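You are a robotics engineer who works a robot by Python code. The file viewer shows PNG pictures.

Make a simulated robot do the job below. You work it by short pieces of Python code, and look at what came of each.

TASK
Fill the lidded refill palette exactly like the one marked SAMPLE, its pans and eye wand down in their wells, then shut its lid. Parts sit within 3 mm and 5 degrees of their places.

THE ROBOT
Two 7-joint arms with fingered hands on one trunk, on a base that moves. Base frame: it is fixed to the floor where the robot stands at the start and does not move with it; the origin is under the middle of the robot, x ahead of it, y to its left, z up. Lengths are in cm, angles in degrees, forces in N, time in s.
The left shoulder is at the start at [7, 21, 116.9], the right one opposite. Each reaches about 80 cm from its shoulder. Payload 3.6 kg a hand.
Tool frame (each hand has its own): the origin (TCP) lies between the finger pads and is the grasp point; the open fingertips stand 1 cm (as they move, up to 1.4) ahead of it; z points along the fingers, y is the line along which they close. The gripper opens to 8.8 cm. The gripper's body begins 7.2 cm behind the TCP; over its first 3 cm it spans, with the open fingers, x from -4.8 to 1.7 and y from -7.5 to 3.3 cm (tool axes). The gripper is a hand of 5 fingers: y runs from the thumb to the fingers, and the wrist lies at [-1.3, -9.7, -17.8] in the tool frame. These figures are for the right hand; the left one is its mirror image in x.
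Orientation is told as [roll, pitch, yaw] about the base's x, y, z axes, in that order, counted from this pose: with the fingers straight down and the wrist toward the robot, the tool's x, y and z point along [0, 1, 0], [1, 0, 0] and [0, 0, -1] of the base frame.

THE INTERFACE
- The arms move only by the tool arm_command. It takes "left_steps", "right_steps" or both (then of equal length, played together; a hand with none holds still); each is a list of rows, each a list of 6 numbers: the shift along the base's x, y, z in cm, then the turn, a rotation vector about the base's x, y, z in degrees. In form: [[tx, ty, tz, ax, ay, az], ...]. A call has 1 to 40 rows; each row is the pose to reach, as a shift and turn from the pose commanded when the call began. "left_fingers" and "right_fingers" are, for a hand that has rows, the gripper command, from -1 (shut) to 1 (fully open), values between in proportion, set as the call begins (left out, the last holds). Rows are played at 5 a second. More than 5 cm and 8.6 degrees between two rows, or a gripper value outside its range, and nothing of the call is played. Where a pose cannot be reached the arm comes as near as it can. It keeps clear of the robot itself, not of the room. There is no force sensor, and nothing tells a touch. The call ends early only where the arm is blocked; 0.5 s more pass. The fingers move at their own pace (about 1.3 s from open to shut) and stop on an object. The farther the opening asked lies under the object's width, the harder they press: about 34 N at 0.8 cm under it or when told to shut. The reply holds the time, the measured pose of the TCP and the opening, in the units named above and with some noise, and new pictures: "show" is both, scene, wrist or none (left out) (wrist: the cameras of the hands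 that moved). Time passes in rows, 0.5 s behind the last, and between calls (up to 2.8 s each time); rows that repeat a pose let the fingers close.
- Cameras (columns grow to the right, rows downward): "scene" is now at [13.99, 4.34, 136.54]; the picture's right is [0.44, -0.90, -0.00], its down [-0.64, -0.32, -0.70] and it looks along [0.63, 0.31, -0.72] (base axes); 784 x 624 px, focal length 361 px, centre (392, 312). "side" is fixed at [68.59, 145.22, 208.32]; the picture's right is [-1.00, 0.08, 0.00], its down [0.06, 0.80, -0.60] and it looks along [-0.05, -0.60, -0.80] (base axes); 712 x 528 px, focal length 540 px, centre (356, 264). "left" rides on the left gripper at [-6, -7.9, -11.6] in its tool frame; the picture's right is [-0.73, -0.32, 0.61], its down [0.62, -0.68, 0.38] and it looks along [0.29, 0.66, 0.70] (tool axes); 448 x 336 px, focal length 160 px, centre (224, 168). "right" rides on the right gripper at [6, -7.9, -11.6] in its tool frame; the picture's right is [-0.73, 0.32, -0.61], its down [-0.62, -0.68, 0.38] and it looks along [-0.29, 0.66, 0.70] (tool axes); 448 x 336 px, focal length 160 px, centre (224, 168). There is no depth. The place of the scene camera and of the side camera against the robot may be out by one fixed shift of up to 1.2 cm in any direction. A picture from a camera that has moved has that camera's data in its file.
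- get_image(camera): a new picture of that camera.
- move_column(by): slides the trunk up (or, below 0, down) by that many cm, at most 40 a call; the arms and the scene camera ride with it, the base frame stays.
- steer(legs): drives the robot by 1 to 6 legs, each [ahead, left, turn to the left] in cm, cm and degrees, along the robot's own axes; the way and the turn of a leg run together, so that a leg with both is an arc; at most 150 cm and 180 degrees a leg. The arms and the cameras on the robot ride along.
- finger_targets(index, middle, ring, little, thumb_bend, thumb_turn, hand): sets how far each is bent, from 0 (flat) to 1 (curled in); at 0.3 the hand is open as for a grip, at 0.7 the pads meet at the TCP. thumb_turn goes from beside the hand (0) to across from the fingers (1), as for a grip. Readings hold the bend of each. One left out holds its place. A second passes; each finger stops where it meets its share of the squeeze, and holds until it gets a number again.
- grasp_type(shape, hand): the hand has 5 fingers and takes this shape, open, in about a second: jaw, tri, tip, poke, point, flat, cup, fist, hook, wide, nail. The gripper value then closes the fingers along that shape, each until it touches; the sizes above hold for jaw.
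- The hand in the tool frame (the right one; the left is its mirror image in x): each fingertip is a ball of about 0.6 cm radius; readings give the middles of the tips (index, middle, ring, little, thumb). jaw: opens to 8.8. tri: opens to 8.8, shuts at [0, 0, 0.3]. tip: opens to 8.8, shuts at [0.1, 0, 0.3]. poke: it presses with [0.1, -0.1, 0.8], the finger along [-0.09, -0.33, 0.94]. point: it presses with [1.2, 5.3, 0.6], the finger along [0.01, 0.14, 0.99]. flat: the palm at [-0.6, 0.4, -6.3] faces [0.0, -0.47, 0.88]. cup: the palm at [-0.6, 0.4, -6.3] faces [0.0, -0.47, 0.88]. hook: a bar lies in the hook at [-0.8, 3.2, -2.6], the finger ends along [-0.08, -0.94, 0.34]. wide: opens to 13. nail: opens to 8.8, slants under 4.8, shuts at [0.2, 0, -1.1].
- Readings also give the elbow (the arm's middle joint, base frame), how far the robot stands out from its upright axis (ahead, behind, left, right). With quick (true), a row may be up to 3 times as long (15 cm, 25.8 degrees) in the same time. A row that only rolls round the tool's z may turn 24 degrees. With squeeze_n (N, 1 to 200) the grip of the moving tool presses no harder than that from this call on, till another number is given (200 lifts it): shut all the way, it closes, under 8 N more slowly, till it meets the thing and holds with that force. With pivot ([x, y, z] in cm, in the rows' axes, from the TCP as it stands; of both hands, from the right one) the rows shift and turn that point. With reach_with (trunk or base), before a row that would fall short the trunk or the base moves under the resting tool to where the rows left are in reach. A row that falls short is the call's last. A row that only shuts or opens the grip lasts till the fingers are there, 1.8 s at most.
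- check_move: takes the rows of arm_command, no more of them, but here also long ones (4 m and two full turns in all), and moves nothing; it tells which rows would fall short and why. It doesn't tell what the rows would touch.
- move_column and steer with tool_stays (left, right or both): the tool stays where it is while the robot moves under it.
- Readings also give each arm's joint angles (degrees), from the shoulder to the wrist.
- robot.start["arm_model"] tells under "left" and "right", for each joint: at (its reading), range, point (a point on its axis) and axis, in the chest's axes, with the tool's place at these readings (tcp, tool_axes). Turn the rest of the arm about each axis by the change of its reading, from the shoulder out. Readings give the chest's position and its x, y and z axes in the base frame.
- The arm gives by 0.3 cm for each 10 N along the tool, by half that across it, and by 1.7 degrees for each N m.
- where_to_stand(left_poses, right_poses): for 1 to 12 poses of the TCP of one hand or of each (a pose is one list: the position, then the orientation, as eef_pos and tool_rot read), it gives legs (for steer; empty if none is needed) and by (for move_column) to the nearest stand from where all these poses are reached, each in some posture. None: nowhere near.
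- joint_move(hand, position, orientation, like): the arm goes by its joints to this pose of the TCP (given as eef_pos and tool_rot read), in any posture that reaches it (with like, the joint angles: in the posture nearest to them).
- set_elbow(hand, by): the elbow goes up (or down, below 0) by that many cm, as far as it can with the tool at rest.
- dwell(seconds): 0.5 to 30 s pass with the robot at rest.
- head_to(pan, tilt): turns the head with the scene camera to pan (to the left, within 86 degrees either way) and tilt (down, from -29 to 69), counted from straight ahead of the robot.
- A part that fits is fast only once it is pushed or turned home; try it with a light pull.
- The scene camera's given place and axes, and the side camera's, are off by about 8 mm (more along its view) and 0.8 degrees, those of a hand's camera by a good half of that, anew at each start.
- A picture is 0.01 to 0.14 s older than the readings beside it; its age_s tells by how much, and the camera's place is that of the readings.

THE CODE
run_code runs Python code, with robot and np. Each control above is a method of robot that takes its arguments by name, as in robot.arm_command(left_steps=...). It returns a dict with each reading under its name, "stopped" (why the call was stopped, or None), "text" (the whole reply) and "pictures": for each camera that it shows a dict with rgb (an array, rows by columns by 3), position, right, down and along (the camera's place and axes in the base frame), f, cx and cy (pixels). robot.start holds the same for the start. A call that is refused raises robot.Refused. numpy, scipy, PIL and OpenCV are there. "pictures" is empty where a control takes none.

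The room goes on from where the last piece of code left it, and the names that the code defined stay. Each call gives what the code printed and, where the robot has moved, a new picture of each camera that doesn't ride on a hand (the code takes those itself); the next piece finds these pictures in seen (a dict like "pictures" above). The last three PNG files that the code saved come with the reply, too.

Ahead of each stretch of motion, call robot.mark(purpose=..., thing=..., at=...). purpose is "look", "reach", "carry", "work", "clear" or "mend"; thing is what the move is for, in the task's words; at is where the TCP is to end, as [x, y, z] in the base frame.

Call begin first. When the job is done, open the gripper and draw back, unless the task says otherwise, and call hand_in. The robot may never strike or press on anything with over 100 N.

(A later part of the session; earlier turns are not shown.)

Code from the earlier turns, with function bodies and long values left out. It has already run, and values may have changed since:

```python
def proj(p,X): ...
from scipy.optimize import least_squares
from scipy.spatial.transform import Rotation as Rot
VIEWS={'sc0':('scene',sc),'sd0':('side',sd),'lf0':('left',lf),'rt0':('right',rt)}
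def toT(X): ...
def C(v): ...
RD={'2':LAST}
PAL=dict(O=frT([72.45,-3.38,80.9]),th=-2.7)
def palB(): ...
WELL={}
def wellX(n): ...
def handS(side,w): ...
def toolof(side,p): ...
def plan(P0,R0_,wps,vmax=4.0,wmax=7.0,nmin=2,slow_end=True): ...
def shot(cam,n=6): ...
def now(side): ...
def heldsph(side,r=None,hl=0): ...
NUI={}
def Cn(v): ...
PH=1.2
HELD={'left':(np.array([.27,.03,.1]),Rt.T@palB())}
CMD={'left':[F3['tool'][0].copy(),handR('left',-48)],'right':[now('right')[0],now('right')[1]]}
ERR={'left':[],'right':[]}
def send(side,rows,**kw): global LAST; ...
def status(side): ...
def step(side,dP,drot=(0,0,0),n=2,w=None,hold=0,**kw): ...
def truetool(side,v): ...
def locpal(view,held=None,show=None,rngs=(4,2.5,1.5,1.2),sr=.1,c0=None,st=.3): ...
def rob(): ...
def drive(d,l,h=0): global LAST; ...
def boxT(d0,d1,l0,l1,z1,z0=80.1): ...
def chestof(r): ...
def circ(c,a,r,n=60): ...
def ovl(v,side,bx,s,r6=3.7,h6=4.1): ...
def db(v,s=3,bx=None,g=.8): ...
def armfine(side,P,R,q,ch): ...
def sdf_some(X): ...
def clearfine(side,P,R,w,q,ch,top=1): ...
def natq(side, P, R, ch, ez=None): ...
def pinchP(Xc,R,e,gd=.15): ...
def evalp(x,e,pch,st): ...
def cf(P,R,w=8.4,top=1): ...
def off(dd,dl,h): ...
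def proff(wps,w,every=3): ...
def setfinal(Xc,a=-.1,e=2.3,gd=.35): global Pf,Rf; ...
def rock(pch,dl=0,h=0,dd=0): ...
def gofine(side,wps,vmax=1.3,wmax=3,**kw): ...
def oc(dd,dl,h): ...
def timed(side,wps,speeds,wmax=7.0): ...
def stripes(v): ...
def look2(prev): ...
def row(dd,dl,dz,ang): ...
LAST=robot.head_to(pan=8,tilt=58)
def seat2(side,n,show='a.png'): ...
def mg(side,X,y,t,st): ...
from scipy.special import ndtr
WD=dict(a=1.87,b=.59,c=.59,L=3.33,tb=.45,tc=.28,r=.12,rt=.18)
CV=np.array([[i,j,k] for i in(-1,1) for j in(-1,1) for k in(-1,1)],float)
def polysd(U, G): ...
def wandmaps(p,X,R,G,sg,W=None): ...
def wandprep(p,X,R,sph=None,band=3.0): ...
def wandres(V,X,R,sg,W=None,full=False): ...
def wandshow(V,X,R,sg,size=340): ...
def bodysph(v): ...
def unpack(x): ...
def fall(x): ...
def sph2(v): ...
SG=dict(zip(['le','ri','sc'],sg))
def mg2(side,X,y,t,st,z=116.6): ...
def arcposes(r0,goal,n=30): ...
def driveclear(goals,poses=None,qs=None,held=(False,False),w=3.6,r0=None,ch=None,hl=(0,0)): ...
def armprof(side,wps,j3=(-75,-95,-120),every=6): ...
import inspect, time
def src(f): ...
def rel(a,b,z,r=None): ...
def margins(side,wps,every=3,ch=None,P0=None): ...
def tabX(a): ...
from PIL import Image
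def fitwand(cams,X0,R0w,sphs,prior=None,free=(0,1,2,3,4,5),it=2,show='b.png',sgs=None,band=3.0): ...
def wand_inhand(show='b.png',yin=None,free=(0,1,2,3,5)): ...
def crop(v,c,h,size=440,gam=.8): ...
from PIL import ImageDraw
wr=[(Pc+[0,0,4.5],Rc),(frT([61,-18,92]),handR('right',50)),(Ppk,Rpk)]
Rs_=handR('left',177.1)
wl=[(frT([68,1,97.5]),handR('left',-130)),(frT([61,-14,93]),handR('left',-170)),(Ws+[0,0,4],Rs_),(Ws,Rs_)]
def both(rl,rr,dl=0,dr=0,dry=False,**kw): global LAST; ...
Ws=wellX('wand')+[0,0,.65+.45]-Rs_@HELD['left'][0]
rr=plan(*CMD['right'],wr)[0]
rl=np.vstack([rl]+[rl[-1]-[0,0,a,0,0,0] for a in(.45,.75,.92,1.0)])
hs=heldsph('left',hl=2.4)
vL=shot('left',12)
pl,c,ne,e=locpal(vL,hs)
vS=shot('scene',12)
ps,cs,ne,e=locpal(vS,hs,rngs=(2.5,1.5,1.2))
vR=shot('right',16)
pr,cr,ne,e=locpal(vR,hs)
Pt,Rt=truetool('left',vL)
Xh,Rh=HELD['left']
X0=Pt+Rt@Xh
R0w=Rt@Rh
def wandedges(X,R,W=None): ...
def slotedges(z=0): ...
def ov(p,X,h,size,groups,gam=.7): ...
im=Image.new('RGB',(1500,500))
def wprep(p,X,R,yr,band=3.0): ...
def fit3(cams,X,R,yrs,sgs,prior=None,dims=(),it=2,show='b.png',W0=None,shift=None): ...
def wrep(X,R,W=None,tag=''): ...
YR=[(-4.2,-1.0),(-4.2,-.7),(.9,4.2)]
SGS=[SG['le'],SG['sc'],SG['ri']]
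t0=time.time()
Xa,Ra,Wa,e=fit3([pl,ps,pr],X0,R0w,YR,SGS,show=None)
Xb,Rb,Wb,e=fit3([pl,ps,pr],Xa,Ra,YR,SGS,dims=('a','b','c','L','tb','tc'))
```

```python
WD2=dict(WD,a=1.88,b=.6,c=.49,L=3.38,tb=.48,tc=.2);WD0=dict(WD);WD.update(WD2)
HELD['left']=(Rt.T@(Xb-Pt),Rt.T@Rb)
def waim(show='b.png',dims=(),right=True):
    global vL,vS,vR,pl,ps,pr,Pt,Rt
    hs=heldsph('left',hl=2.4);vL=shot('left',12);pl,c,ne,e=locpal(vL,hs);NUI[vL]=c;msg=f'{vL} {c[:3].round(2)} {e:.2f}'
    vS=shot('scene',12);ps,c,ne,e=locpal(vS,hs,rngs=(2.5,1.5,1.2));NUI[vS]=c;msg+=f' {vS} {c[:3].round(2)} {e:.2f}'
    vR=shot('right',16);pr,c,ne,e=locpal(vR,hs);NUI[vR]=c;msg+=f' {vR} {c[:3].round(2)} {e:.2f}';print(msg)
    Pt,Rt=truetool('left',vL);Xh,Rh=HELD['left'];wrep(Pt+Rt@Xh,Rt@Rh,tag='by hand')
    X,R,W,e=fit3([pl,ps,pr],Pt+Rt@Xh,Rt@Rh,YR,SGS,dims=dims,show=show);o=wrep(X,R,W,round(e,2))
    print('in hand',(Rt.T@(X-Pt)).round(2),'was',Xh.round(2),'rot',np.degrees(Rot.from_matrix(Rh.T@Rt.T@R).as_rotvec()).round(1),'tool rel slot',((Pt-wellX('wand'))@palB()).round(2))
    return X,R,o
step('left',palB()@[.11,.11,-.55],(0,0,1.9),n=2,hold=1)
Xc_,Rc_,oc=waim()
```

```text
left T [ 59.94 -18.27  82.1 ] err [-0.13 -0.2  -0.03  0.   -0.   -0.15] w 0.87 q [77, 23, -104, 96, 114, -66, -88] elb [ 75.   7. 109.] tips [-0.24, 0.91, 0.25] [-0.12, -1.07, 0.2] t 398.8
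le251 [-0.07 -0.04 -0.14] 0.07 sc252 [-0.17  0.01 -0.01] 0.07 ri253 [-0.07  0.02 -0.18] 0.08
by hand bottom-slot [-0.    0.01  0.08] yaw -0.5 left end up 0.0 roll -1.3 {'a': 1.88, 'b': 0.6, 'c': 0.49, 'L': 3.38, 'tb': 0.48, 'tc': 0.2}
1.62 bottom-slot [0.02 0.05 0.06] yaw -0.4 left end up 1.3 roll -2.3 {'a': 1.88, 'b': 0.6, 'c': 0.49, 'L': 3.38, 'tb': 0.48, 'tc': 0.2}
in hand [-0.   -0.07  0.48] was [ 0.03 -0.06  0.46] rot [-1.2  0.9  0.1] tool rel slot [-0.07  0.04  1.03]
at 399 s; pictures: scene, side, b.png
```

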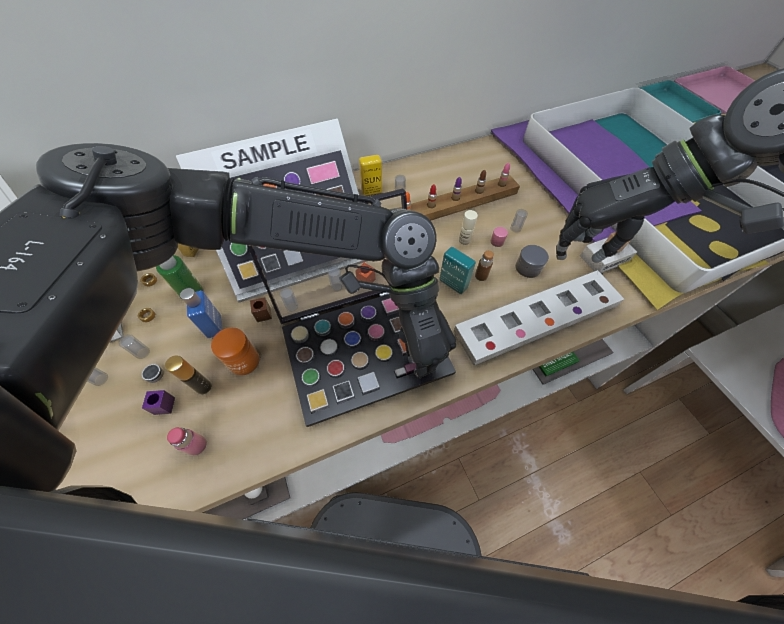

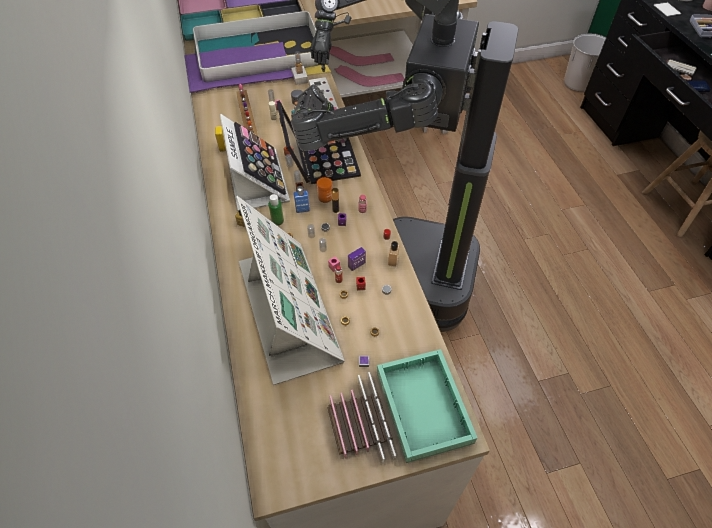

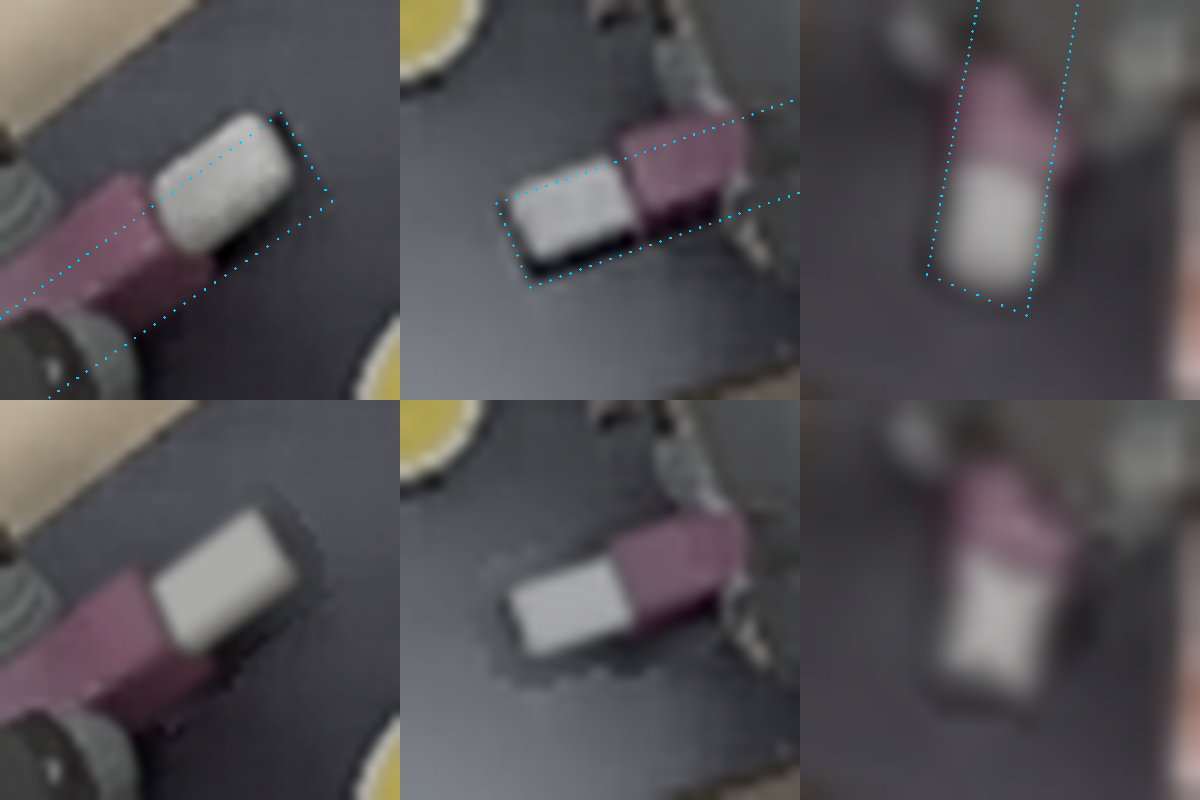

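```python
HELD['left']=(Rt.T@(Xc_-Pt)*.5+HELD['left'][0]*.5,HELD['left'][1])
step('left',palB()@[0,-.02,-.18],(0,0,.3),n=2,hold=1)
Xd,Rd_,od=waim()
```

```text
left T [ 59.92 -18.26  82.02] err [-0.15 -0.16  0.07 -0.15 -0.39  0.07] w 0.87 q [77, 23, -104, 96, 114, -66, -87] elb [ 75.   8. 109.] tips [-0.24, 0.91, 0.25] [-0.12, -1.07, 0.2] t 399.4
le254 [-0.04 -0.05  0.04] 0.08 sc255 [-0.18 -0.   -0.  ] 0.07 ri256 [-0.06  0.09 -0.27] 0.07
by hand bottom-slot [0.01 0.04 0.07] yaw -0.0 left end up -0.1 roll -1.7 {'a': 1.88, 'b': 0.6, 'c': 0.49, 'L': 3.38, 'tb': 0.48, 'tc': 0.2}
1.55 bottom-slot [0.02 0.07 0.05] yaw -0.5 left end up 1.4 roll -2.8 {'a': 1.88, 'b': 0.6, 'c': 0.49, 'L': 3.38, 'tb': 0.48, 'tc': 0.2}
in hand [-0.   -0.06  0.49] was [ 0.01 -0.06  0.47] rot [-1.5  1.1 -0.5] tool rel slot [-0.07  0.05  1.04]
at 399 s; pictures: scene, side, b.png
```

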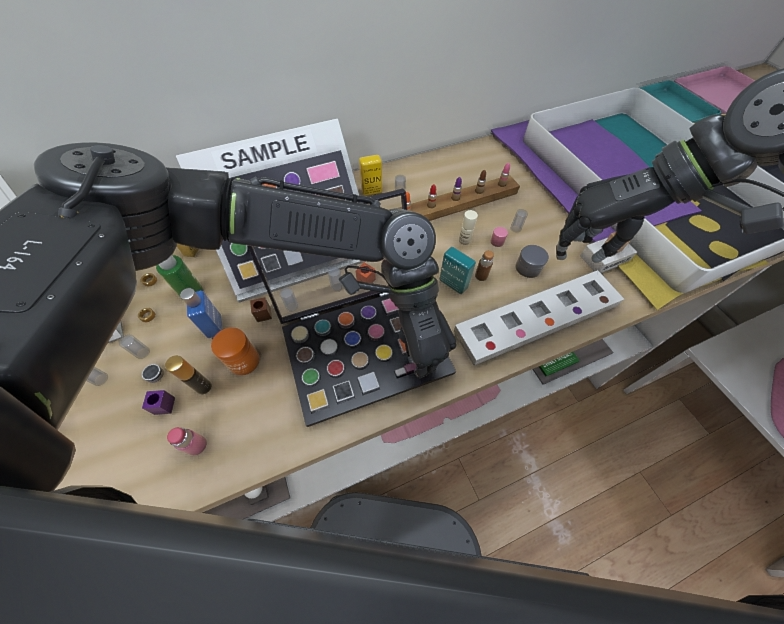

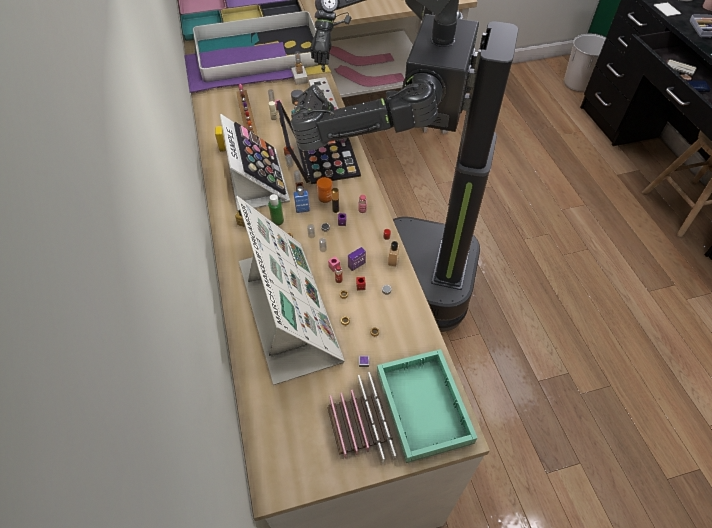

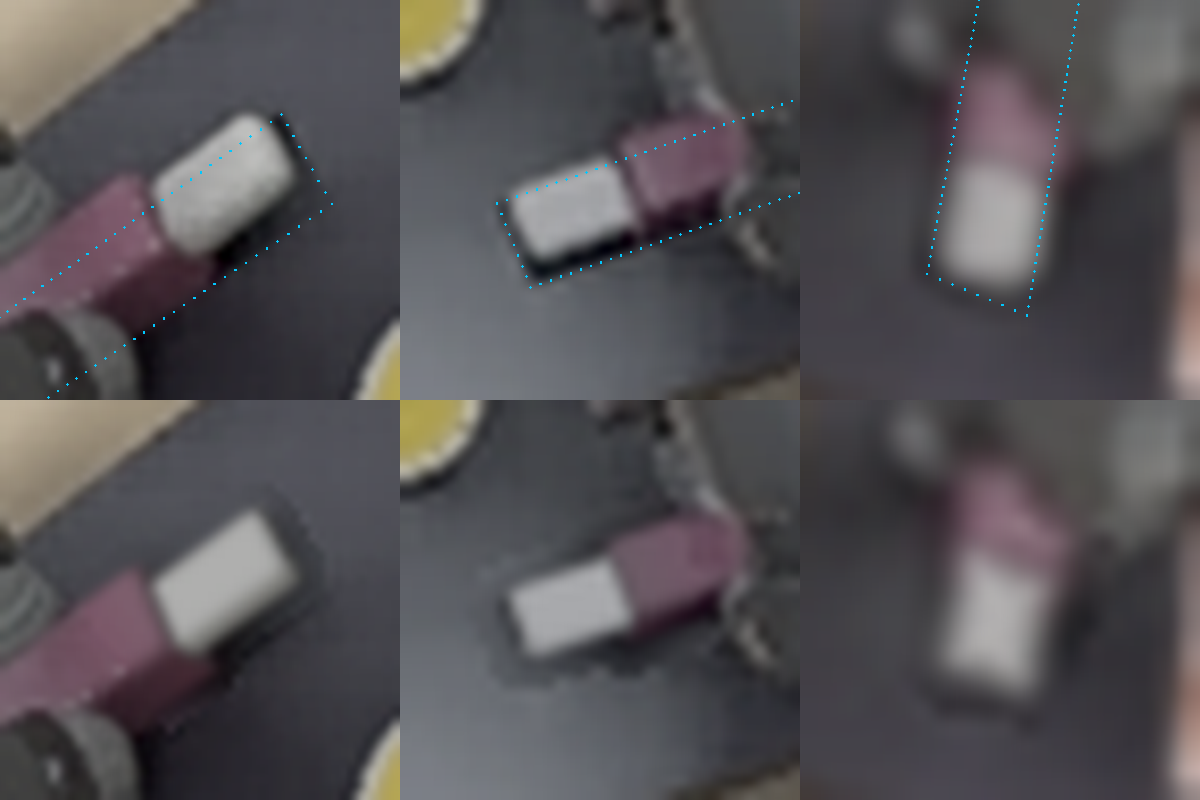

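```python
for v in('le248','le251','le254'):
    P_,R_=truetool('left',v);P2,R2_=toolof('left',VIEWS[v][1]);print(v,'true',((P_-wellX('wand'))@palB()).round(3),'read',((P2-wellX('wand'))@palB()).round(3),np.degrees(Rot.from_matrix(R2_@Rs_.T).as_rotvec()@palB()).round(2))
for v in('le248','le251','le254'):
    p_,c,ne,e=locpal(v,heldsph('left',hl=2.4),sr=.4);o=C(v)['position'];P2,R2_=toolof('left',VIEWS[v][1]);Rd=Rot.from_rotvec(np.radians(c[3:])).as_matrix();print(v,c.round(2),((o+Rd@(P2-o)+c[:3]-wellX('wand'))@palB()).round(3),e)
im=Image.new('RGB',(1500,1000))
for j,vv in enumerate([('le251','sc252','ri253'),('le254','sc255','ri256')]):
    for i,(v,h) in enumerate(zip(vv,(44,28,24))):
        im.paste(ov(dict(Cn(vv[i] if 0 else ('le251','sc252','ri253')[i]),rgb=VIEWS[v][1]['rgb']),wellX('wand')+[0,0,.7],h,500,[(slotedges(),(0,200,255))],gam=.55)[0],(500*i,500*j))
im.save('a.png')
for k in [k for k in VIEWS if k.startswith('le')][-1:]: print(k)
print(np.array(ERR['left'][-6:]).round(2))
```

```text
le248 true [-0.198 -0.128  1.676] read [-0.067 -0.18   1.743] [-0.05 -0.01  0.15]
le251 true [-0.073  0.04   1.033] read [-0.002  0.075  1.17 ] [ 0.   -0.    1.75]
le254 true [-0.074  0.05   1.038] read [-0.03   0.095  1.002] [-0.13 -0.39  2.27]
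le248 [-0.18  0.06 -0.05 -0.04 -0.14  0.06] [-0.197 -0.118  1.68 ] 0.07300181547074792
le251 [-0.1  -0.02 -0.12 -0.03 -0.15  0.07] [-0.07   0.05   1.035] 0.0655281394807448
le254 [-0.08 -0.03  0.05 -0.03 -0.16  0.03] [-0.08   0.062  1.038] 0.07392292116050565
le254
[[-0.05 -0.2   0.13  0.21  0.12 -0.22]
 [-0.01 -0.11  0.19  0.15  0.04 -0.28]
 [-0.01  0.22  0.2  -0.19 -0.04 -0.1 ]
 [-0.1  -0.22  0.04 -0.05 -0.01  0.15]
 [-0.13 -0.2  -0.03  0.   -0.   -0.15]
 [-0.15 -0.16  0.07 -0.15 -0.39  0.07]]
at 399 s; pictures: a.png
```

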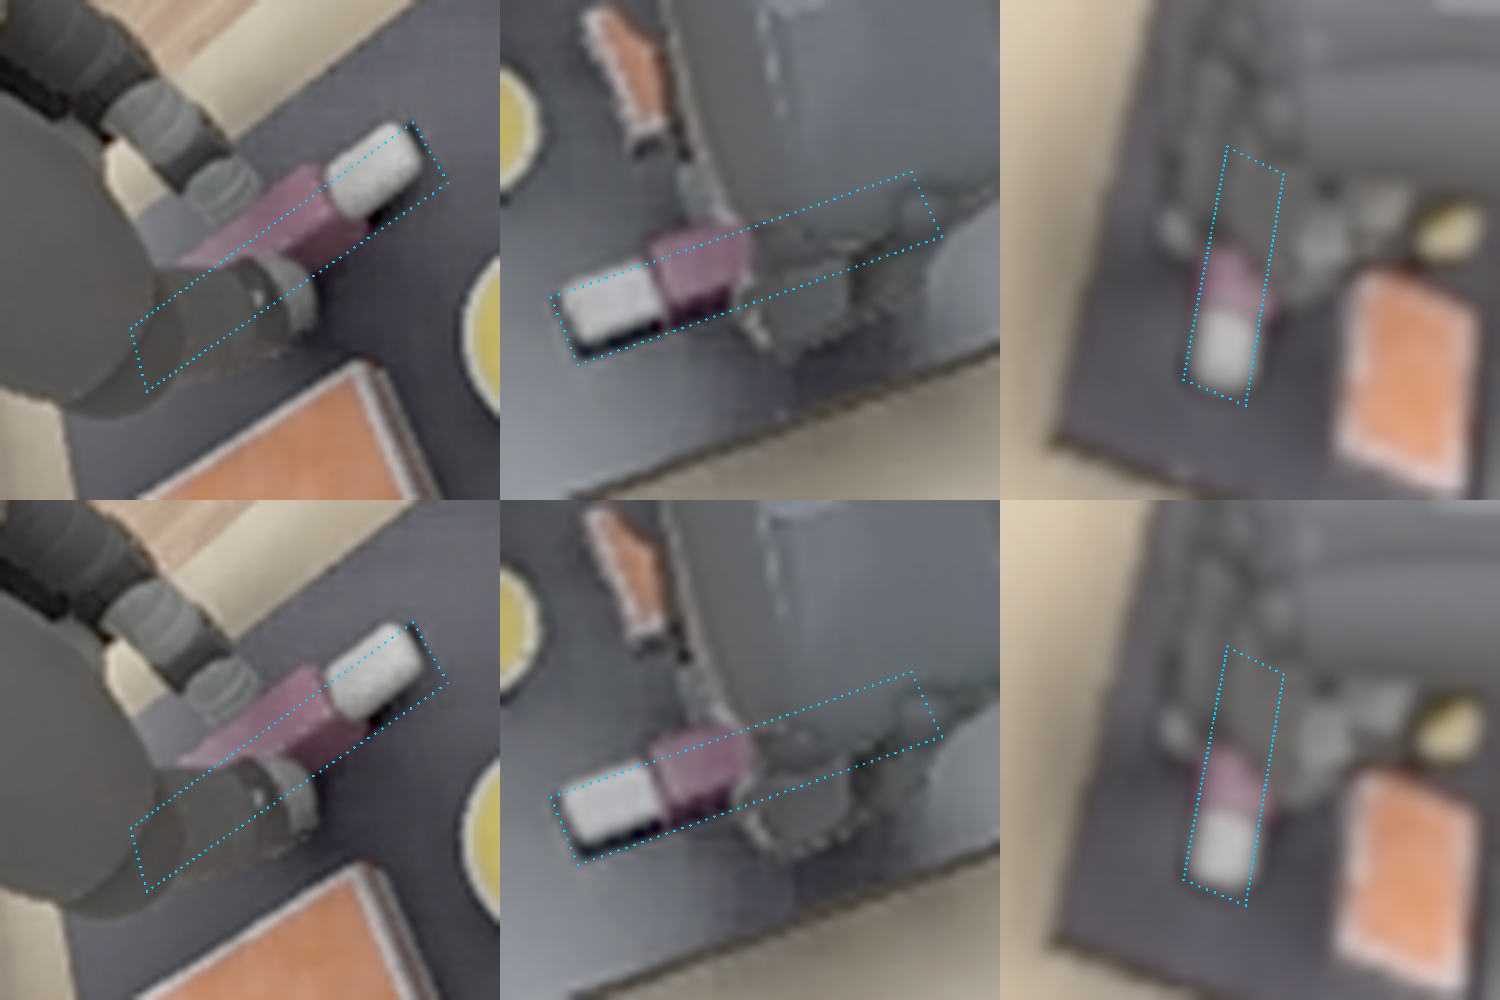

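```python
out=[]
for v in VIEWS:
    s={'le':'left','ri':'right'}.get(v[:2])
    if s and v in NUI and v in RD:
        try: P_,R_=truetool(s,v)
        except Exception as ex: continue
        L_=(P_-PAL['O'])@palB()
        if -16<L_[0]<3 and -22<L_[1]<3 and L_[2]<1.3:
            t=np.array(RD[v][s+'_fingertips']);z=(t@R_.T+P_)[:,2]-PAL['O'][2]
            out.append((s,round(z[4],2),round(z[0],2),round(L_[2],2),v,RD[v][s+'_width'],t[0].tolist(),t[4].tolist(),round(np.degrees(np.arccos(-R_[2,2])))))
for o_ in sorted(out): print(o_)
```

```text
('left', np.float64(0.7), np.float64(0.77), np.float64(1.0), 'le48', 5.48, [0.13, 3.13, 0.24], [0.02, -3.7, 0.31], 4)
('left', np.float64(0.7), np.float64(0.79), np.float64(1.06), 'le46', 4.42, [0.02, 2.54, 0.27], [0.02, -3.29, 0.36], 4)
('left', np.float64(0.72), np.float64(0.63), np.float64(1.01), 'le68', 5.93, [0.0, 3.52, 0.37], [0.04, -3.59, 0.31], 3)
('left', np.float64(0.73), np.float64(0.75), np.float64(1.05), 'le156', 1.83, [-0.03, 1.54, 0.31], [0.06, -1.67, 0.32], 0)
('left', np.float64(0.74), np.float64(0.86), np.float64(1.07), 'le220', 1.86, [0.05, 1.49, 0.22], [-0.05, -1.76, 0.33], 0)
('left', np.float64(0.78), np.float64(0.67), np.float64(1.11), 'le221', 3.12, [0.0, 2.33, 0.44], [0.03, -2.37, 0.33], 0)
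('left', np.float64(0.78), np.float64(0.75), np.float64(1.09), 'le81', 1.93, [-0.01, 1.51, 0.34], [-0.09, -1.81, 0.3], 6)
('left', np.float64(0.8), np.float64(0.71), np.float64(1.12), 'le57', 6.27, [-0.05, 3.59, 0.39], [0.03, -3.66, 0.34], 7)
('left', np.float64(0.81), np.float64(0.78), np.float64(1.1), 'le15', 2.06, [-0.14, 1.57, 0.31], [0.08, -1.7, 0.29], 0)
('left', np.float64(0.81), np.float64(0.81), np.float64(1.04), 'le39', 3.71, [-0.01, 2.43, 0.24], [0.03, -2.43, 0.24], 7)
('left', np.float64(0.82), np.float64(0.7), np.float64(1.14), 'le83', 3.33, [0.01, 2.45, 0.44], [0.0, -2.41, 0.33], 6)
('left', np.float64(0.82), np.float64(0.81), np.float64(1.08), 'le35', 1.92, [-0.01, 1.61, 0.27], [0.05, -1.79, 0.27], 7)
('left', np.float64(0.82), np.float64(0.81), np.float64(1.08), 'le55', 4.43, [0.06, 2.56, 0.28], [-0.01, -3.15, 0.26], 7)
('left', np.float64(0.82), np.float64(0.82), np.float64(1.09), 'le37', 1.92, [-0.01, 1.61, 0.27], [0.05, -1.79, 0.27], 7)
('left', np.float64(0.83), np.float64(0.78), np.float64(1.03), 'le251', 0.87, [-0.24, 0.91, 0.25], [-0.12, -1.07, 0.2], 0)
('left', np.float64(0.84), np.float64(0.69), np.float64(1.1), 'le158', 3.22, [-0.02, 2.43, 0.41], [0.13, -2.37, 0.26], 0)
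('left', np.float64(0.84), np.float64(0.76), np.float64(1.06), 'le24', 2.36, [-0.01, 1.61, 0.3], [0.05, -1.72, 0.24], 12)
('left', np.float64(0.84), np.float64(0.78), np.float64(1.04), 'le254', 0.87, [-0.24, 0.91, 0.25], [-0.12, -1.07, 0.2], 0)
('left', np.float64(0.85), np.float64(0.64), np.float64(1.13), 'le17', 3.64, [-0.04, 2.46, 0.47], [-0.04, -2.56, 0.29], 0)
('left', np.float64(0.87), np.float64(0.79), np.float64(1.15), 'le76', 3.45, [0.0, 2.32, 0.35], [0.0, -2.42, 0.29], 0)
('left', np.float64(0.88), np.float64(0.79), np.float64(1.05), 'le66', 4.47, [0.0, 2.77, 0.25], [-0.07, -2.98, 0.17], 3)
('left', np.float64(0.9), np.float64(0.81), np.float64(1.07), 'le64', 4.43, [0.0, 2.77, 0.25], [-0.07, -2.98, 0.17], 3)
('left', np.float64(0.92), np.float64(0.69), np.float64(1.07), 'le25', 3.78, [-0.04, 2.62, 0.38], [-0.01, -2.23, 0.16], 12)
('left', np.float64(0.92), np.float64(1.02), np.float64(1.27), 'le62', 4.47, [0.0, 2.77, 0.25], [-0.02, -2.99, 0.36], 3)
('left', np.float64(0.93), np.float64(0.91), np.float64(1.15), 'le44', 4.48, [-0.07, 2.69, 0.23], [0.1, -3.16, 0.24], 4)
('left', np.float64(0.99), np.float64(0.88), np.float64(1.16), 'le74', 2.12, [-0.01, 1.53, 0.28], [-0.01, -1.74, 0.18], 0)
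('right', np.float64(0.69), np.float64(0.84), np.float64(1.01), 'ri189', 3.19, [0.01, 1.49, 0.23], [0.01, -2.67, 0.32], 32)
('right', np.float64(0.7), np.float64(0.82), np.float64(1.03), 'ri187', 3.9, [0.01, 2.37, 0.29], [0.0, -2.82, 0.32], 32)
('right', np.float64(0.7), np.float64(0.82), np.float64(1.03), 'ri188', 3.9, [0.01, 2.37, 0.29], [0.0, -2.82, 0.32], 32)
('right', np.float64(0.78), np.float64(1.01), np.float64(1.14), 'ri190', 2.89, [0.02, 1.43, 0.17], [-0.02, -2.72, 0.32], 22)
('right', np.float64(0.79), np.float64(0.74), np.float64(1.1), 'ri214', 3.3, [0.13, 2.2, 0.35], [0.01, -2.22, 0.32], 6)
('right', np.float64(0.79), np.float64(0.74), np.float64(1.1), 'ri215', 3.3, [0.13, 2.2, 0.35], [0.01, -2.22, 0.32], 6)
('right', np.float64(0.79), np.float64(0.82), np.float64(1.19), 'ri186', 1.76, [0.07, 1.43, 0.43], [0.14, -2.03, 0.34], 32)
('right', np.float64(0.8), np.float64(0.68), np.float64(1.16), 'ri95', 1.86, [0.04, 1.44, 0.48], [-0.11, -1.79, 0.37], 4)
('right', np.float64(0.81), np.float64(0.89), np.float64(1.16), 'ri180', 1.92, [0.07, 1.27, 0.31], [0.0, -1.99, 0.36], 32)
('right', np.float64(0.81), np.float64(0.89), np.float64(1.16), 'ri182', 1.92, [0.07, 1.27, 0.31], [0.0, -1.99, 0.36], 32)
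('right', np.float64(0.83), np.float64(0.72), np.float64(1.08), 'ri246', 3.33, [0.0, 2.08, 0.4], [0.09, -2.42, 0.21], 1)
('right', np.float64(0.83), np.float64(0.88), np.float64(1.11), 'ri212', 2.28, [0.01, 1.61, 0.23], [0.0, -1.65, 0.28], 6)
('right', np.float64(0.85), np.float64(0.92), np.float64(1.16), 'ri129', 3.45, [0.04, 2.41, 0.23], [0.02, -2.39, 0.32], 0)
('right', np.float64(0.89), np.float64(0.65), np.float64(1.13), 'ri93', 1.94, [0.04, 1.44, 0.48], [-0.02, -1.8, 0.24], 4)
('right', np.float64(0.89), np.float64(0.74), np.float64(1.13), 'ri152', 3.65, [-0.02, 2.45, 0.39], [-0.02, -2.45, 0.24], 0)
('right', np.float64(0.89), np.float64(0.81), np.float64(1.19), 'ri107', 3.22, [0.05, 2.31, 0.37], [-0.02, -2.43, 0.31], 0)
('right', np.float64(0.89), np.float64(0.91), np.float64(1.19), 'ri244', 2.09, [-0.01, 1.53, 0.3], [0.01, -1.93, 0.26], 1)
('right', np.float64(0.9), np.float64(1.01), np.float64(1.24), 'ri196', 3.56, [0.05, 2.28, 0.3], [0.0, -2.6, 0.26], 15)
('right', np.float64(0.91), np.float64(0.7), np.float64(1.15), 'ri105', 1.89, [-0.08, 1.48, 0.44], [-0.03, -1.8, 0.24], 0)
('right', np.float64(0.91), np.float64(0.79), np.float64(1.13), 'ri127', 2.23, [-0.04, 1.56, 0.33], [0.05, -1.78, 0.22], 0)
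('right', np.float64(0.91), np.float64(0.96), np.float64(1.23), 'ri183', 1.92, [0.07, 1.27, 0.31], [0.07, -2.16, 0.29], 32)
('right', np.float64(0.91), np.float64(0.96), np.float64(1.23), 'ri185', 1.92, [0.07, 1.27, 0.31], [0.07, -2.16, 0.29], 32)
('right', np.float64(0.91), np.float64(1.02), np.float64(1.29), 'ri175', 1.92, [0.07, 1.27, 0.31], [0.06, -2.11, 0.35], 32)
('right', np.float64(0.92), np.float64(1.02), np.float64(1.29), 'ri178', 1.92, [0.07, 1.27, 0.31], [0.06, -2.11, 0.35], 32)
('right', np.float64(0.92), np.float64(1.03), np.float64(1.3), 'ri177', 1.92, [0.07, 1.27, 0.31], [0.06, -2.11, 0.35], 32)
('right', np.float64(0.93), np.float64(0.75), np.float64(1.18), 'ri150', 1.94, [0.13, 1.69, 0.42], [0.09, -1.73, 0.25], 0)
('right', np.float64(0.94), np.float64(0.91), np.float64(1.17), 'ri194', 2.17, [-0.01, 1.31, 0.32], [-0.13, -2.18, 0.2], 15)
('right', np.float64(0.95), np.float64(0.92), np.float64(1.18), 'ri195', 2.35, [-0.01, 1.31, 0.32], [-0.22, -2.08, 0.23], 15)
('right', np.float64(0.97), np.float64(0.67), np.float64(1.15), 'ri91', 1.94, [0.04, 1.44, 0.48], [0.03, -1.72, 0.18], 4)
('right', np.float64(0.98), np.float64(0.76), np.float64(1.2), 'ri97', 3.25, [-0.02, 2.21, 0.44], [-0.02, -2.41, 0.22], 4)
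('right', np.float64(0.98), np.float64(0.78), np.float64(1.22), 'ri118', 1.77, [0.01, 1.47, 0.41], [0.01, -1.9, 0.29], 2)
('right', np.float64(1.0), np.float64(0.8), np.float64(1.24), 'ri116', 1.73, [0.02, 1.38, 0.4], [0.01, -1.9, 0.29], 2)
('right', np.float64(1.01), np.float64(0.8), np.float64(1.24), 'ri114', 1.73, [0.02, 1.38, 0.4], [0.01, -1.9, 0.29], 2)
('right', np.float64(1.01), np.float64(0.92), np.float64(1.24), 'ri193', 2.38, [0.15, 1.3, 0.33], [-0.13, -2.18, 0.2], 17)
('right', np.float64(1.06), np.float64(0.82), np.float64(1.21), 'ri120', 3.53, [-0.05, 2.36, 0.31], [-0.05, -2.52, 0.24], 2)
('right', np.float64(1.09), np.float64(1.0), np.float64(1.29), 'ri191', 2.4, [0.01, 1.39, 0.34], [-0.13, -2.18, 0.2], 22)
at 399 s; pictures: none, as the robot has not moved
```

```python
print(PH,WELL['wand'])
from scipy.ndimage import map_coordinates
def samp(p,X):
    U=proj(p,X.reshape(-1,3))-.5;return np.stack([map_coordinates(p['rgb'][...,k].astype(float),[U[:,1],U[:,0]],order=3,mode='nearest') for k in range(3)],1).reshape(*X.shape[:-1],3)
def rect(p,z,ar=(-1.6,1.6),br=(-4.4,4.4),s=110):
    a=np.arange(ar[1],ar[0],-1/s);b=np.arange(br[1],br[0],-1/s);A,B=np.meshgrid(a,b,indexing='ij')
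    X=wellX('wand')+np.stack([A,B,A*0+z],-1)@palB().T;I=samp(p,X);im=Image.fromarray((255*(np.clip(I*1.3,0,255)/255)**.6).astype(np.uint8));dr=ImageDraw.Draw(im)
    for a_,b_ in[(sa*.655,t) for sa in(-1,1) for t in np.linspace(-3.395,3.395,40)]+[(t,sb*3.395) for sb in(-1,1) for t in np.linspace(-.655,.655,9)]:
        x,y=(br[1]-b_)*s,(ar[1]-a_)*s;dr.ellipse([x-1,y-1,x+1,y+1],fill=(0,220,255))
    return im
ims=[rect(Cn('le248'),0),rect(Cn('sc249'),0),rect(Cn('le254'),0),rect(Cn('sc255'),0),rect(Cn('ri238'),0),rect(Cn('sc239') if 'sc239' in NUI else locpal('sc239',None)[0],0)]
w_,h_=ims[0].size;im=Image.new('RGB',(2*w_,3*h_))
for i,m in enumerate(ims): im.paste(m,((i%2)*w_,(i//2)*h_))
im.save('a.png')
```

```text
1.2 [-11.70165778 -15.49247829   0.        ]
at 399 s; pictures: a.png
```

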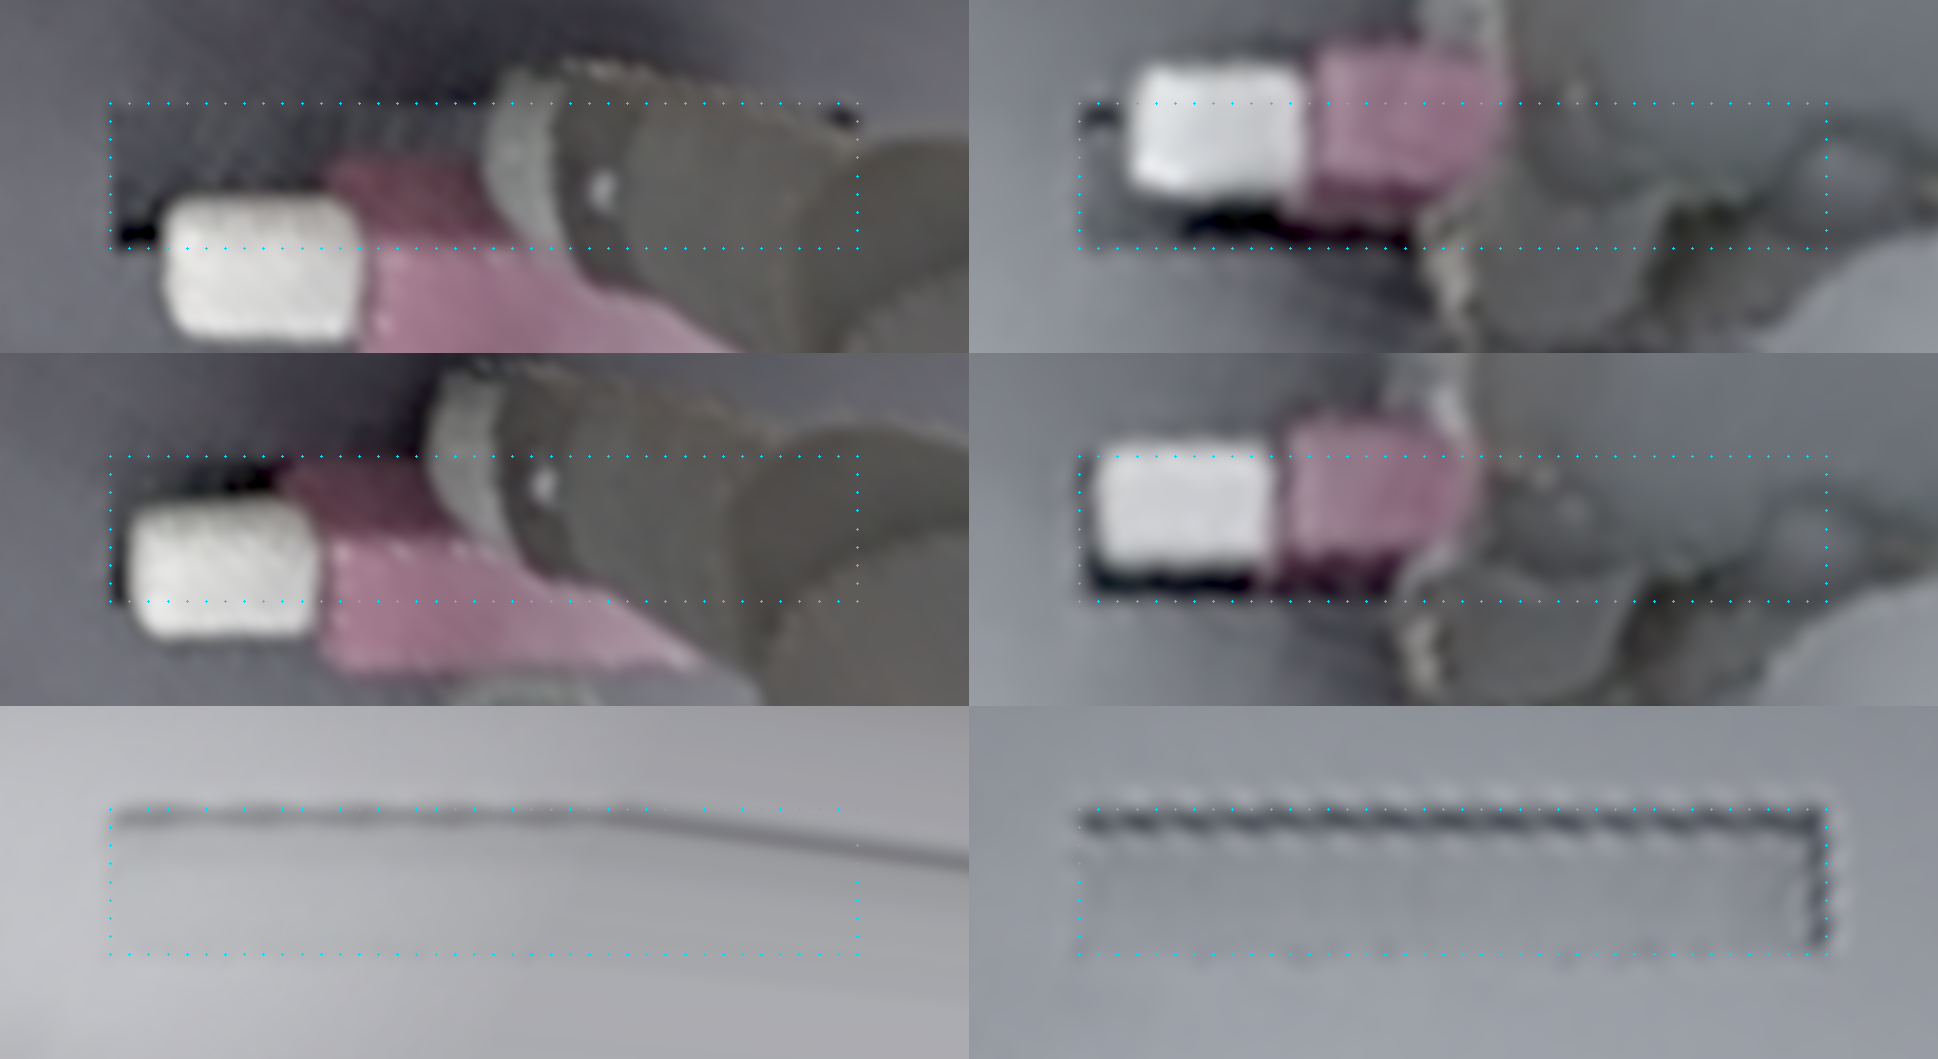

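```python
def tipc(v,sgn,z=.58,b0=2.6):
    p=Cn(v);a=np.linspace(-1.0,1.0,81);b=sgn*np.linspace(b0-1.15,b0+1.25,97);A,B=np.meshgrid(a,b,indexing='ij')
    I=samp(p,wellX('wand')+np.stack([A,B,A*0+z],-1)@palB().T);g=I[...,1];hi=np.percentile(g,92);lo=np.median(g[[0,-1]][:,-30:])
    w=np.clip((g-lo)/(hi-lo),0,1);w=np.clip((w-.35)/.4,0,1)
    ca,cb=(w*A).sum()/w.sum(),(w*B).sum()/w.sum()
    pa=(w[:,35:65]).mean(1);pb=w[28:53].mean(0)
    cam=(p['position']-wellX('wand'))@palB()
    print(v,'centroid',round(ca,3),round(cb,3),'width',round(pa.sum()*.025,2),'len',round(pb.sum()*.025,2),'slopes',((np.array([ca,cb])-cam[:2])/(z-cam[2])).round(2))
    return wellX('wand')+palB()@[ca,cb,z],p['position']
for (a_,b_,c_),z in[(('le248','sc249','ri250'),1.24),(('le251','sc252','ri253'),.58),(('le254','sc255','ri256'),.58)]:
    rays=[tipc(a_,1,z,2.6-(.15 if z>1 else 0)),tipc(b_,1,z,2.6-(.15 if z>1 else 0))];tipc(c_,-1,z,2.6+(.15 if z>1 else 0))
    A_=np.zeros((3,3));bb=np.zeros(3)
    for X,o_ in rays:
        d=(X-o_)/np.linalg.norm(X-o_);M=np.eye(3)-np.outer(d,d);A_+=M;bb+=M@o_
    print('   left tip',((np.linalg.solve(A_,bb)-wellX('wand'))@palB()).round(3))
ims=[rect(Cn('ri250'),1.24),rect(Cn('ri256'),.58),rect(Cn('ri256'),0)]
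w_,h_=ims[0].size;im=Image.new('RGB',(w_,3*h_))
for i,m in enumerate(ims): im.paste(m,(0,i*h_))
im.save('a.png')
```

```text
le248 centroid -0.105 2.409 width 0.98 len 1.47 slopes [0.65 0.3 ]
sc249 centroid -0.033 2.396 width 1.0 len 1.45 slopes [-0.38  0.18]
ri250 centroid -0.281 -2.799 width 1.04 len 1.46 slopes [-0.26 -0.93]
   left tip [-0.061  2.419  1.308]
le251 centroid -0.089 2.572 width 0.94 len 1.45 slopes [0.64 0.31]
sc252 centroid 0.048 2.533 width 0.93 len 1.41 slopes [-0.38  0.17]
ri253 centroid -0.072 -2.555 width 1.02 len 1.89 slopes [-0.26 -0.91]
   left tip [-0.007  2.583  0.708]
le254 centroid -0.091 2.581 width 0.92 len 1.46 slopes [0.63 0.32]
sc255 centroid 0.043 2.549 width 0.93 len 1.44 slopes [-0.38  0.17]
ri256 centroid -0.092 -2.59 width 1.04 len 1.87 slopes [-0.26 -0.91]
   left tip [-0.011  2.596  0.707]
at 399 s; pictures: a.png
```

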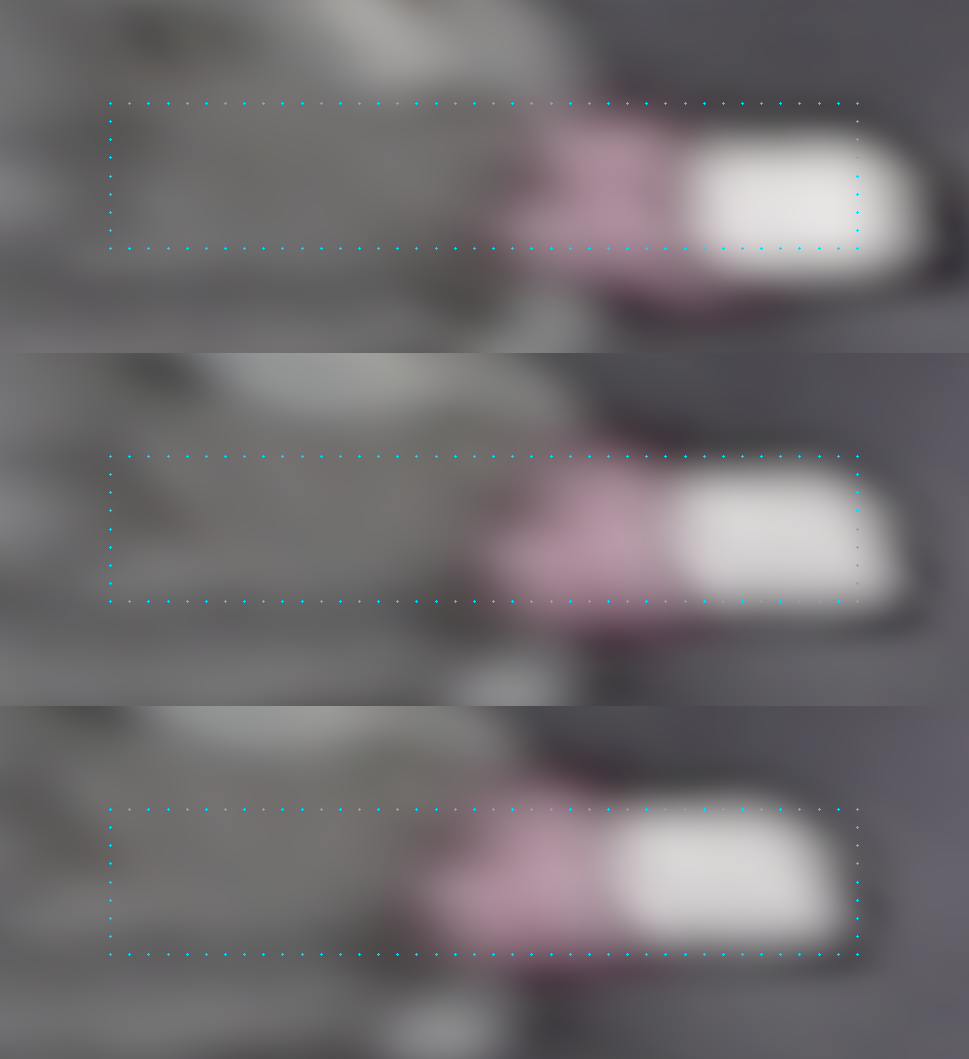

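```python
step('left',palB()@[.12,0,0],(0,0,.6),n=2,hold=1)
Xd,Rd_,od=waim()
def tips3(z=.58):
    rays=[tipc(vL,1,z),tipc(vS,1,z)];tipc(vR,-1,z);A_=np.zeros((3,3));bb=np.zeros(3)
    for X,o_ in rays:
        d=(X-o_)/np.linalg.norm(X-o_);M=np.eye(3)-np.outer(d,d);A_+=M;bb+=M@o_
    print('   left tip',((np.linalg.solve(A_,bb)-wellX('wand'))@palB()).round(3))
tips3()
```

```text
left T [ 60.02 -18.36  82.06] err [-0.17 -0.26  0.12  0.01 -0.28 -0.16] w 0.89 q [77, 23, -104, 96, 114, -66, -87] elb [ 75.   8. 109.] tips [-0.24, 0.91, 0.25] [-0.12, -1.07, 0.2] t 400.3
le257 [-0.17  0.1  -0.05] 0.08 sc258 [-0.17 -0.   -0.02] 0.07 ri259 [-0.08 -0.16  0.03] 0.07
by hand bottom-slot [0.06 0.02 0.08] yaw 0.4 left end up 0.1 roll -1.6 {'a': 1.88, 'b': 0.6, 'c': 0.49, 'L': 3.38, 'tb': 0.48, 'tc': 0.2}
1.58 bottom-slot [0.02 0.05 0.09] yaw -0.5 left end up 0.8 roll -0.7 {'a': 1.88, 'b': 0.6, 'c': 0.49, 'L': 3.38, 'tb': 0.48, 'tc': 0.2}
in hand [-0.01 -0.03  0.47] was [ 0.01 -0.06  0.47] rot [-0.7 -1.  -0.9] tool rel slot [-0.02  0.03  1.04]
le257 centroid -0.075 2.553 width 0.94 len 1.47 slopes [0.63 0.32]
sc258 centroid 0.079 2.558 width 0.9 len 1.4 slopes [-0.38  0.17]
ri259 centroid -0.049 -2.562 width 1.05 len 1.9 slopes [-0.26 -0.91]
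   left tip [0.02  2.593 0.73 ]
at 400 s; pictures: scene, side, b.png
```

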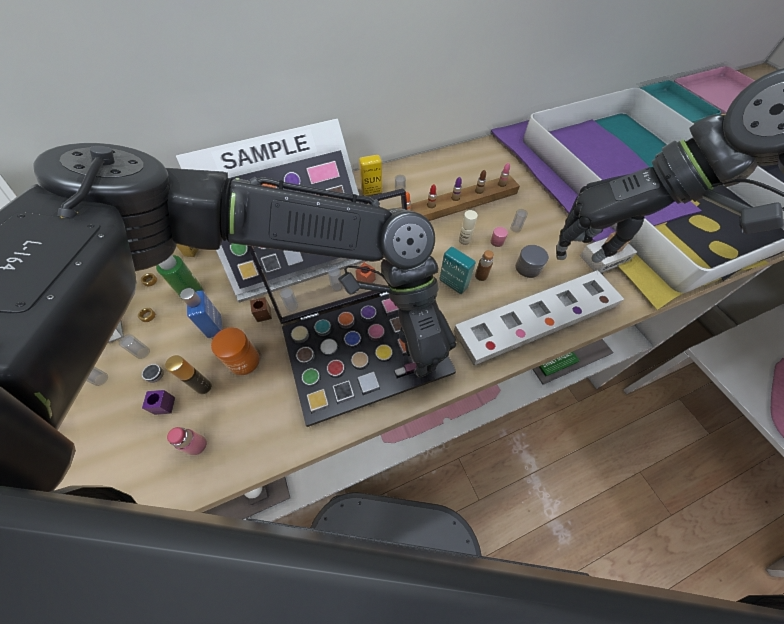

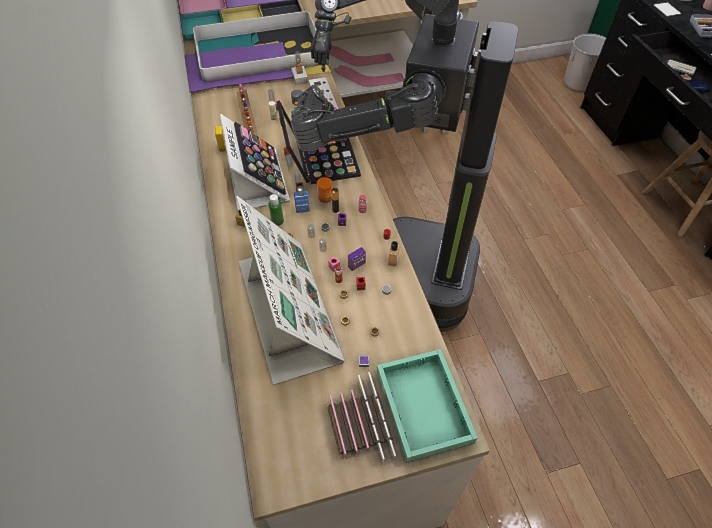

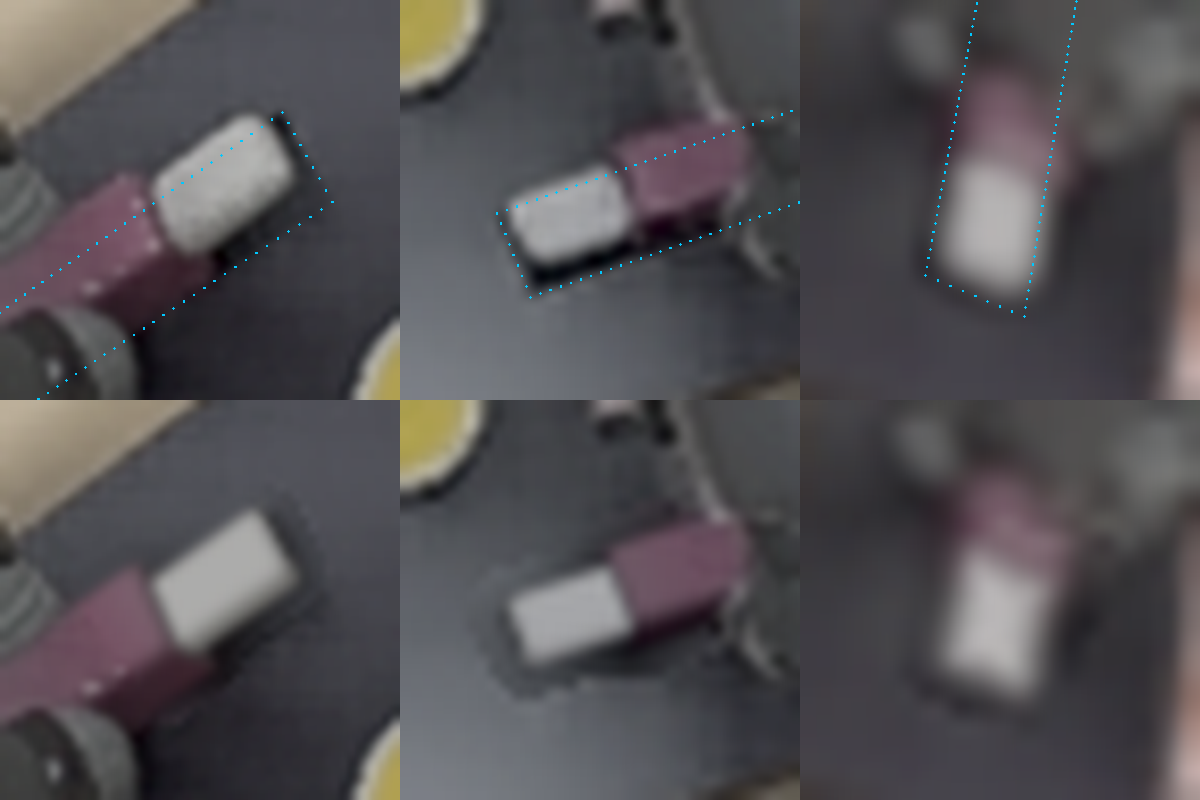

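```python
B=palB()
rows=[np.r_[B@[dd,dl,dz],B@[rx,0,rz]] for dd,dl,dz,rx,rz in[(-.03,-.06,.18,-1.2,.1),(-.05,-.07,.28,-3.2,.2),(-.05,-.07,.26,-5.2,.3),(-.05,-.07,.2,-6,.3),(-.05,-.07,.2,-6,.3)]]
send('left',rows);status('left')
Xd,Rd_,od=waim();tips3(.5)
print('left bottom edge',((Xd+Rd_@[0,-3.335,-.58]-wellX('wand'))@B).round(2))
```

```text
left T [ 60.11 -18.3   82.33] err [-0.02 -0.13  0.19 -0.18 -0.1   0.07] w 0.89 q [76, 27, -103, 100, 112, -61, -89] elb [ 76.  10. 109.] tips [-0.24, 0.91, 0.25] [-0.12, -1.07, 0.2] t 401.5
le260 [-0.08  0.04 -0.04] 0.08 sc261 [-0.16  0.   -0.05] 0.08 ri262 [-0.06  0.02 -0.19] 0.07
by hand bottom-slot [ 0.16 -0.07  0.3 ] yaw 0.9 left end up -6.1 roll -1.5 {'a': 1.88, 'b': 0.6, 'c': 0.49, 'L': 3.38, 'tb': 0.48, 'tc': 0.2}
1.53 bottom-slot [ 0.13 -0.02  0.26] yaw 1.7 left end up -2.3 roll -2.9 {'a': 1.88, 'b': 0.6, 'c': 0.49, 'L': 3.38, 'tb': 0.48, 'tc': 0.2}
in hand [ 0.   -0.03  0.51] was [ 0.01 -0.06  0.47] rot [-3.8  1.5  0.6] tool rel slot [0.08 0.05 1.26]
le260 centroid -0.187 2.432 width 0.9 len 1.35 slopes [0.67 0.46]
sc261 centroid 0.097 2.483 width 0.94 len 1.4 slopes [-0.38  0.17]
ri262 centroid 0.327 -2.357 width 1.0 len 1.24 slopes [-0.28 -0.92]
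   left tip [-0.008  2.54   0.765]
left bottom edge [0.04 3.3  0.04]
at 402 s; pictures: scene, side, b.png
```

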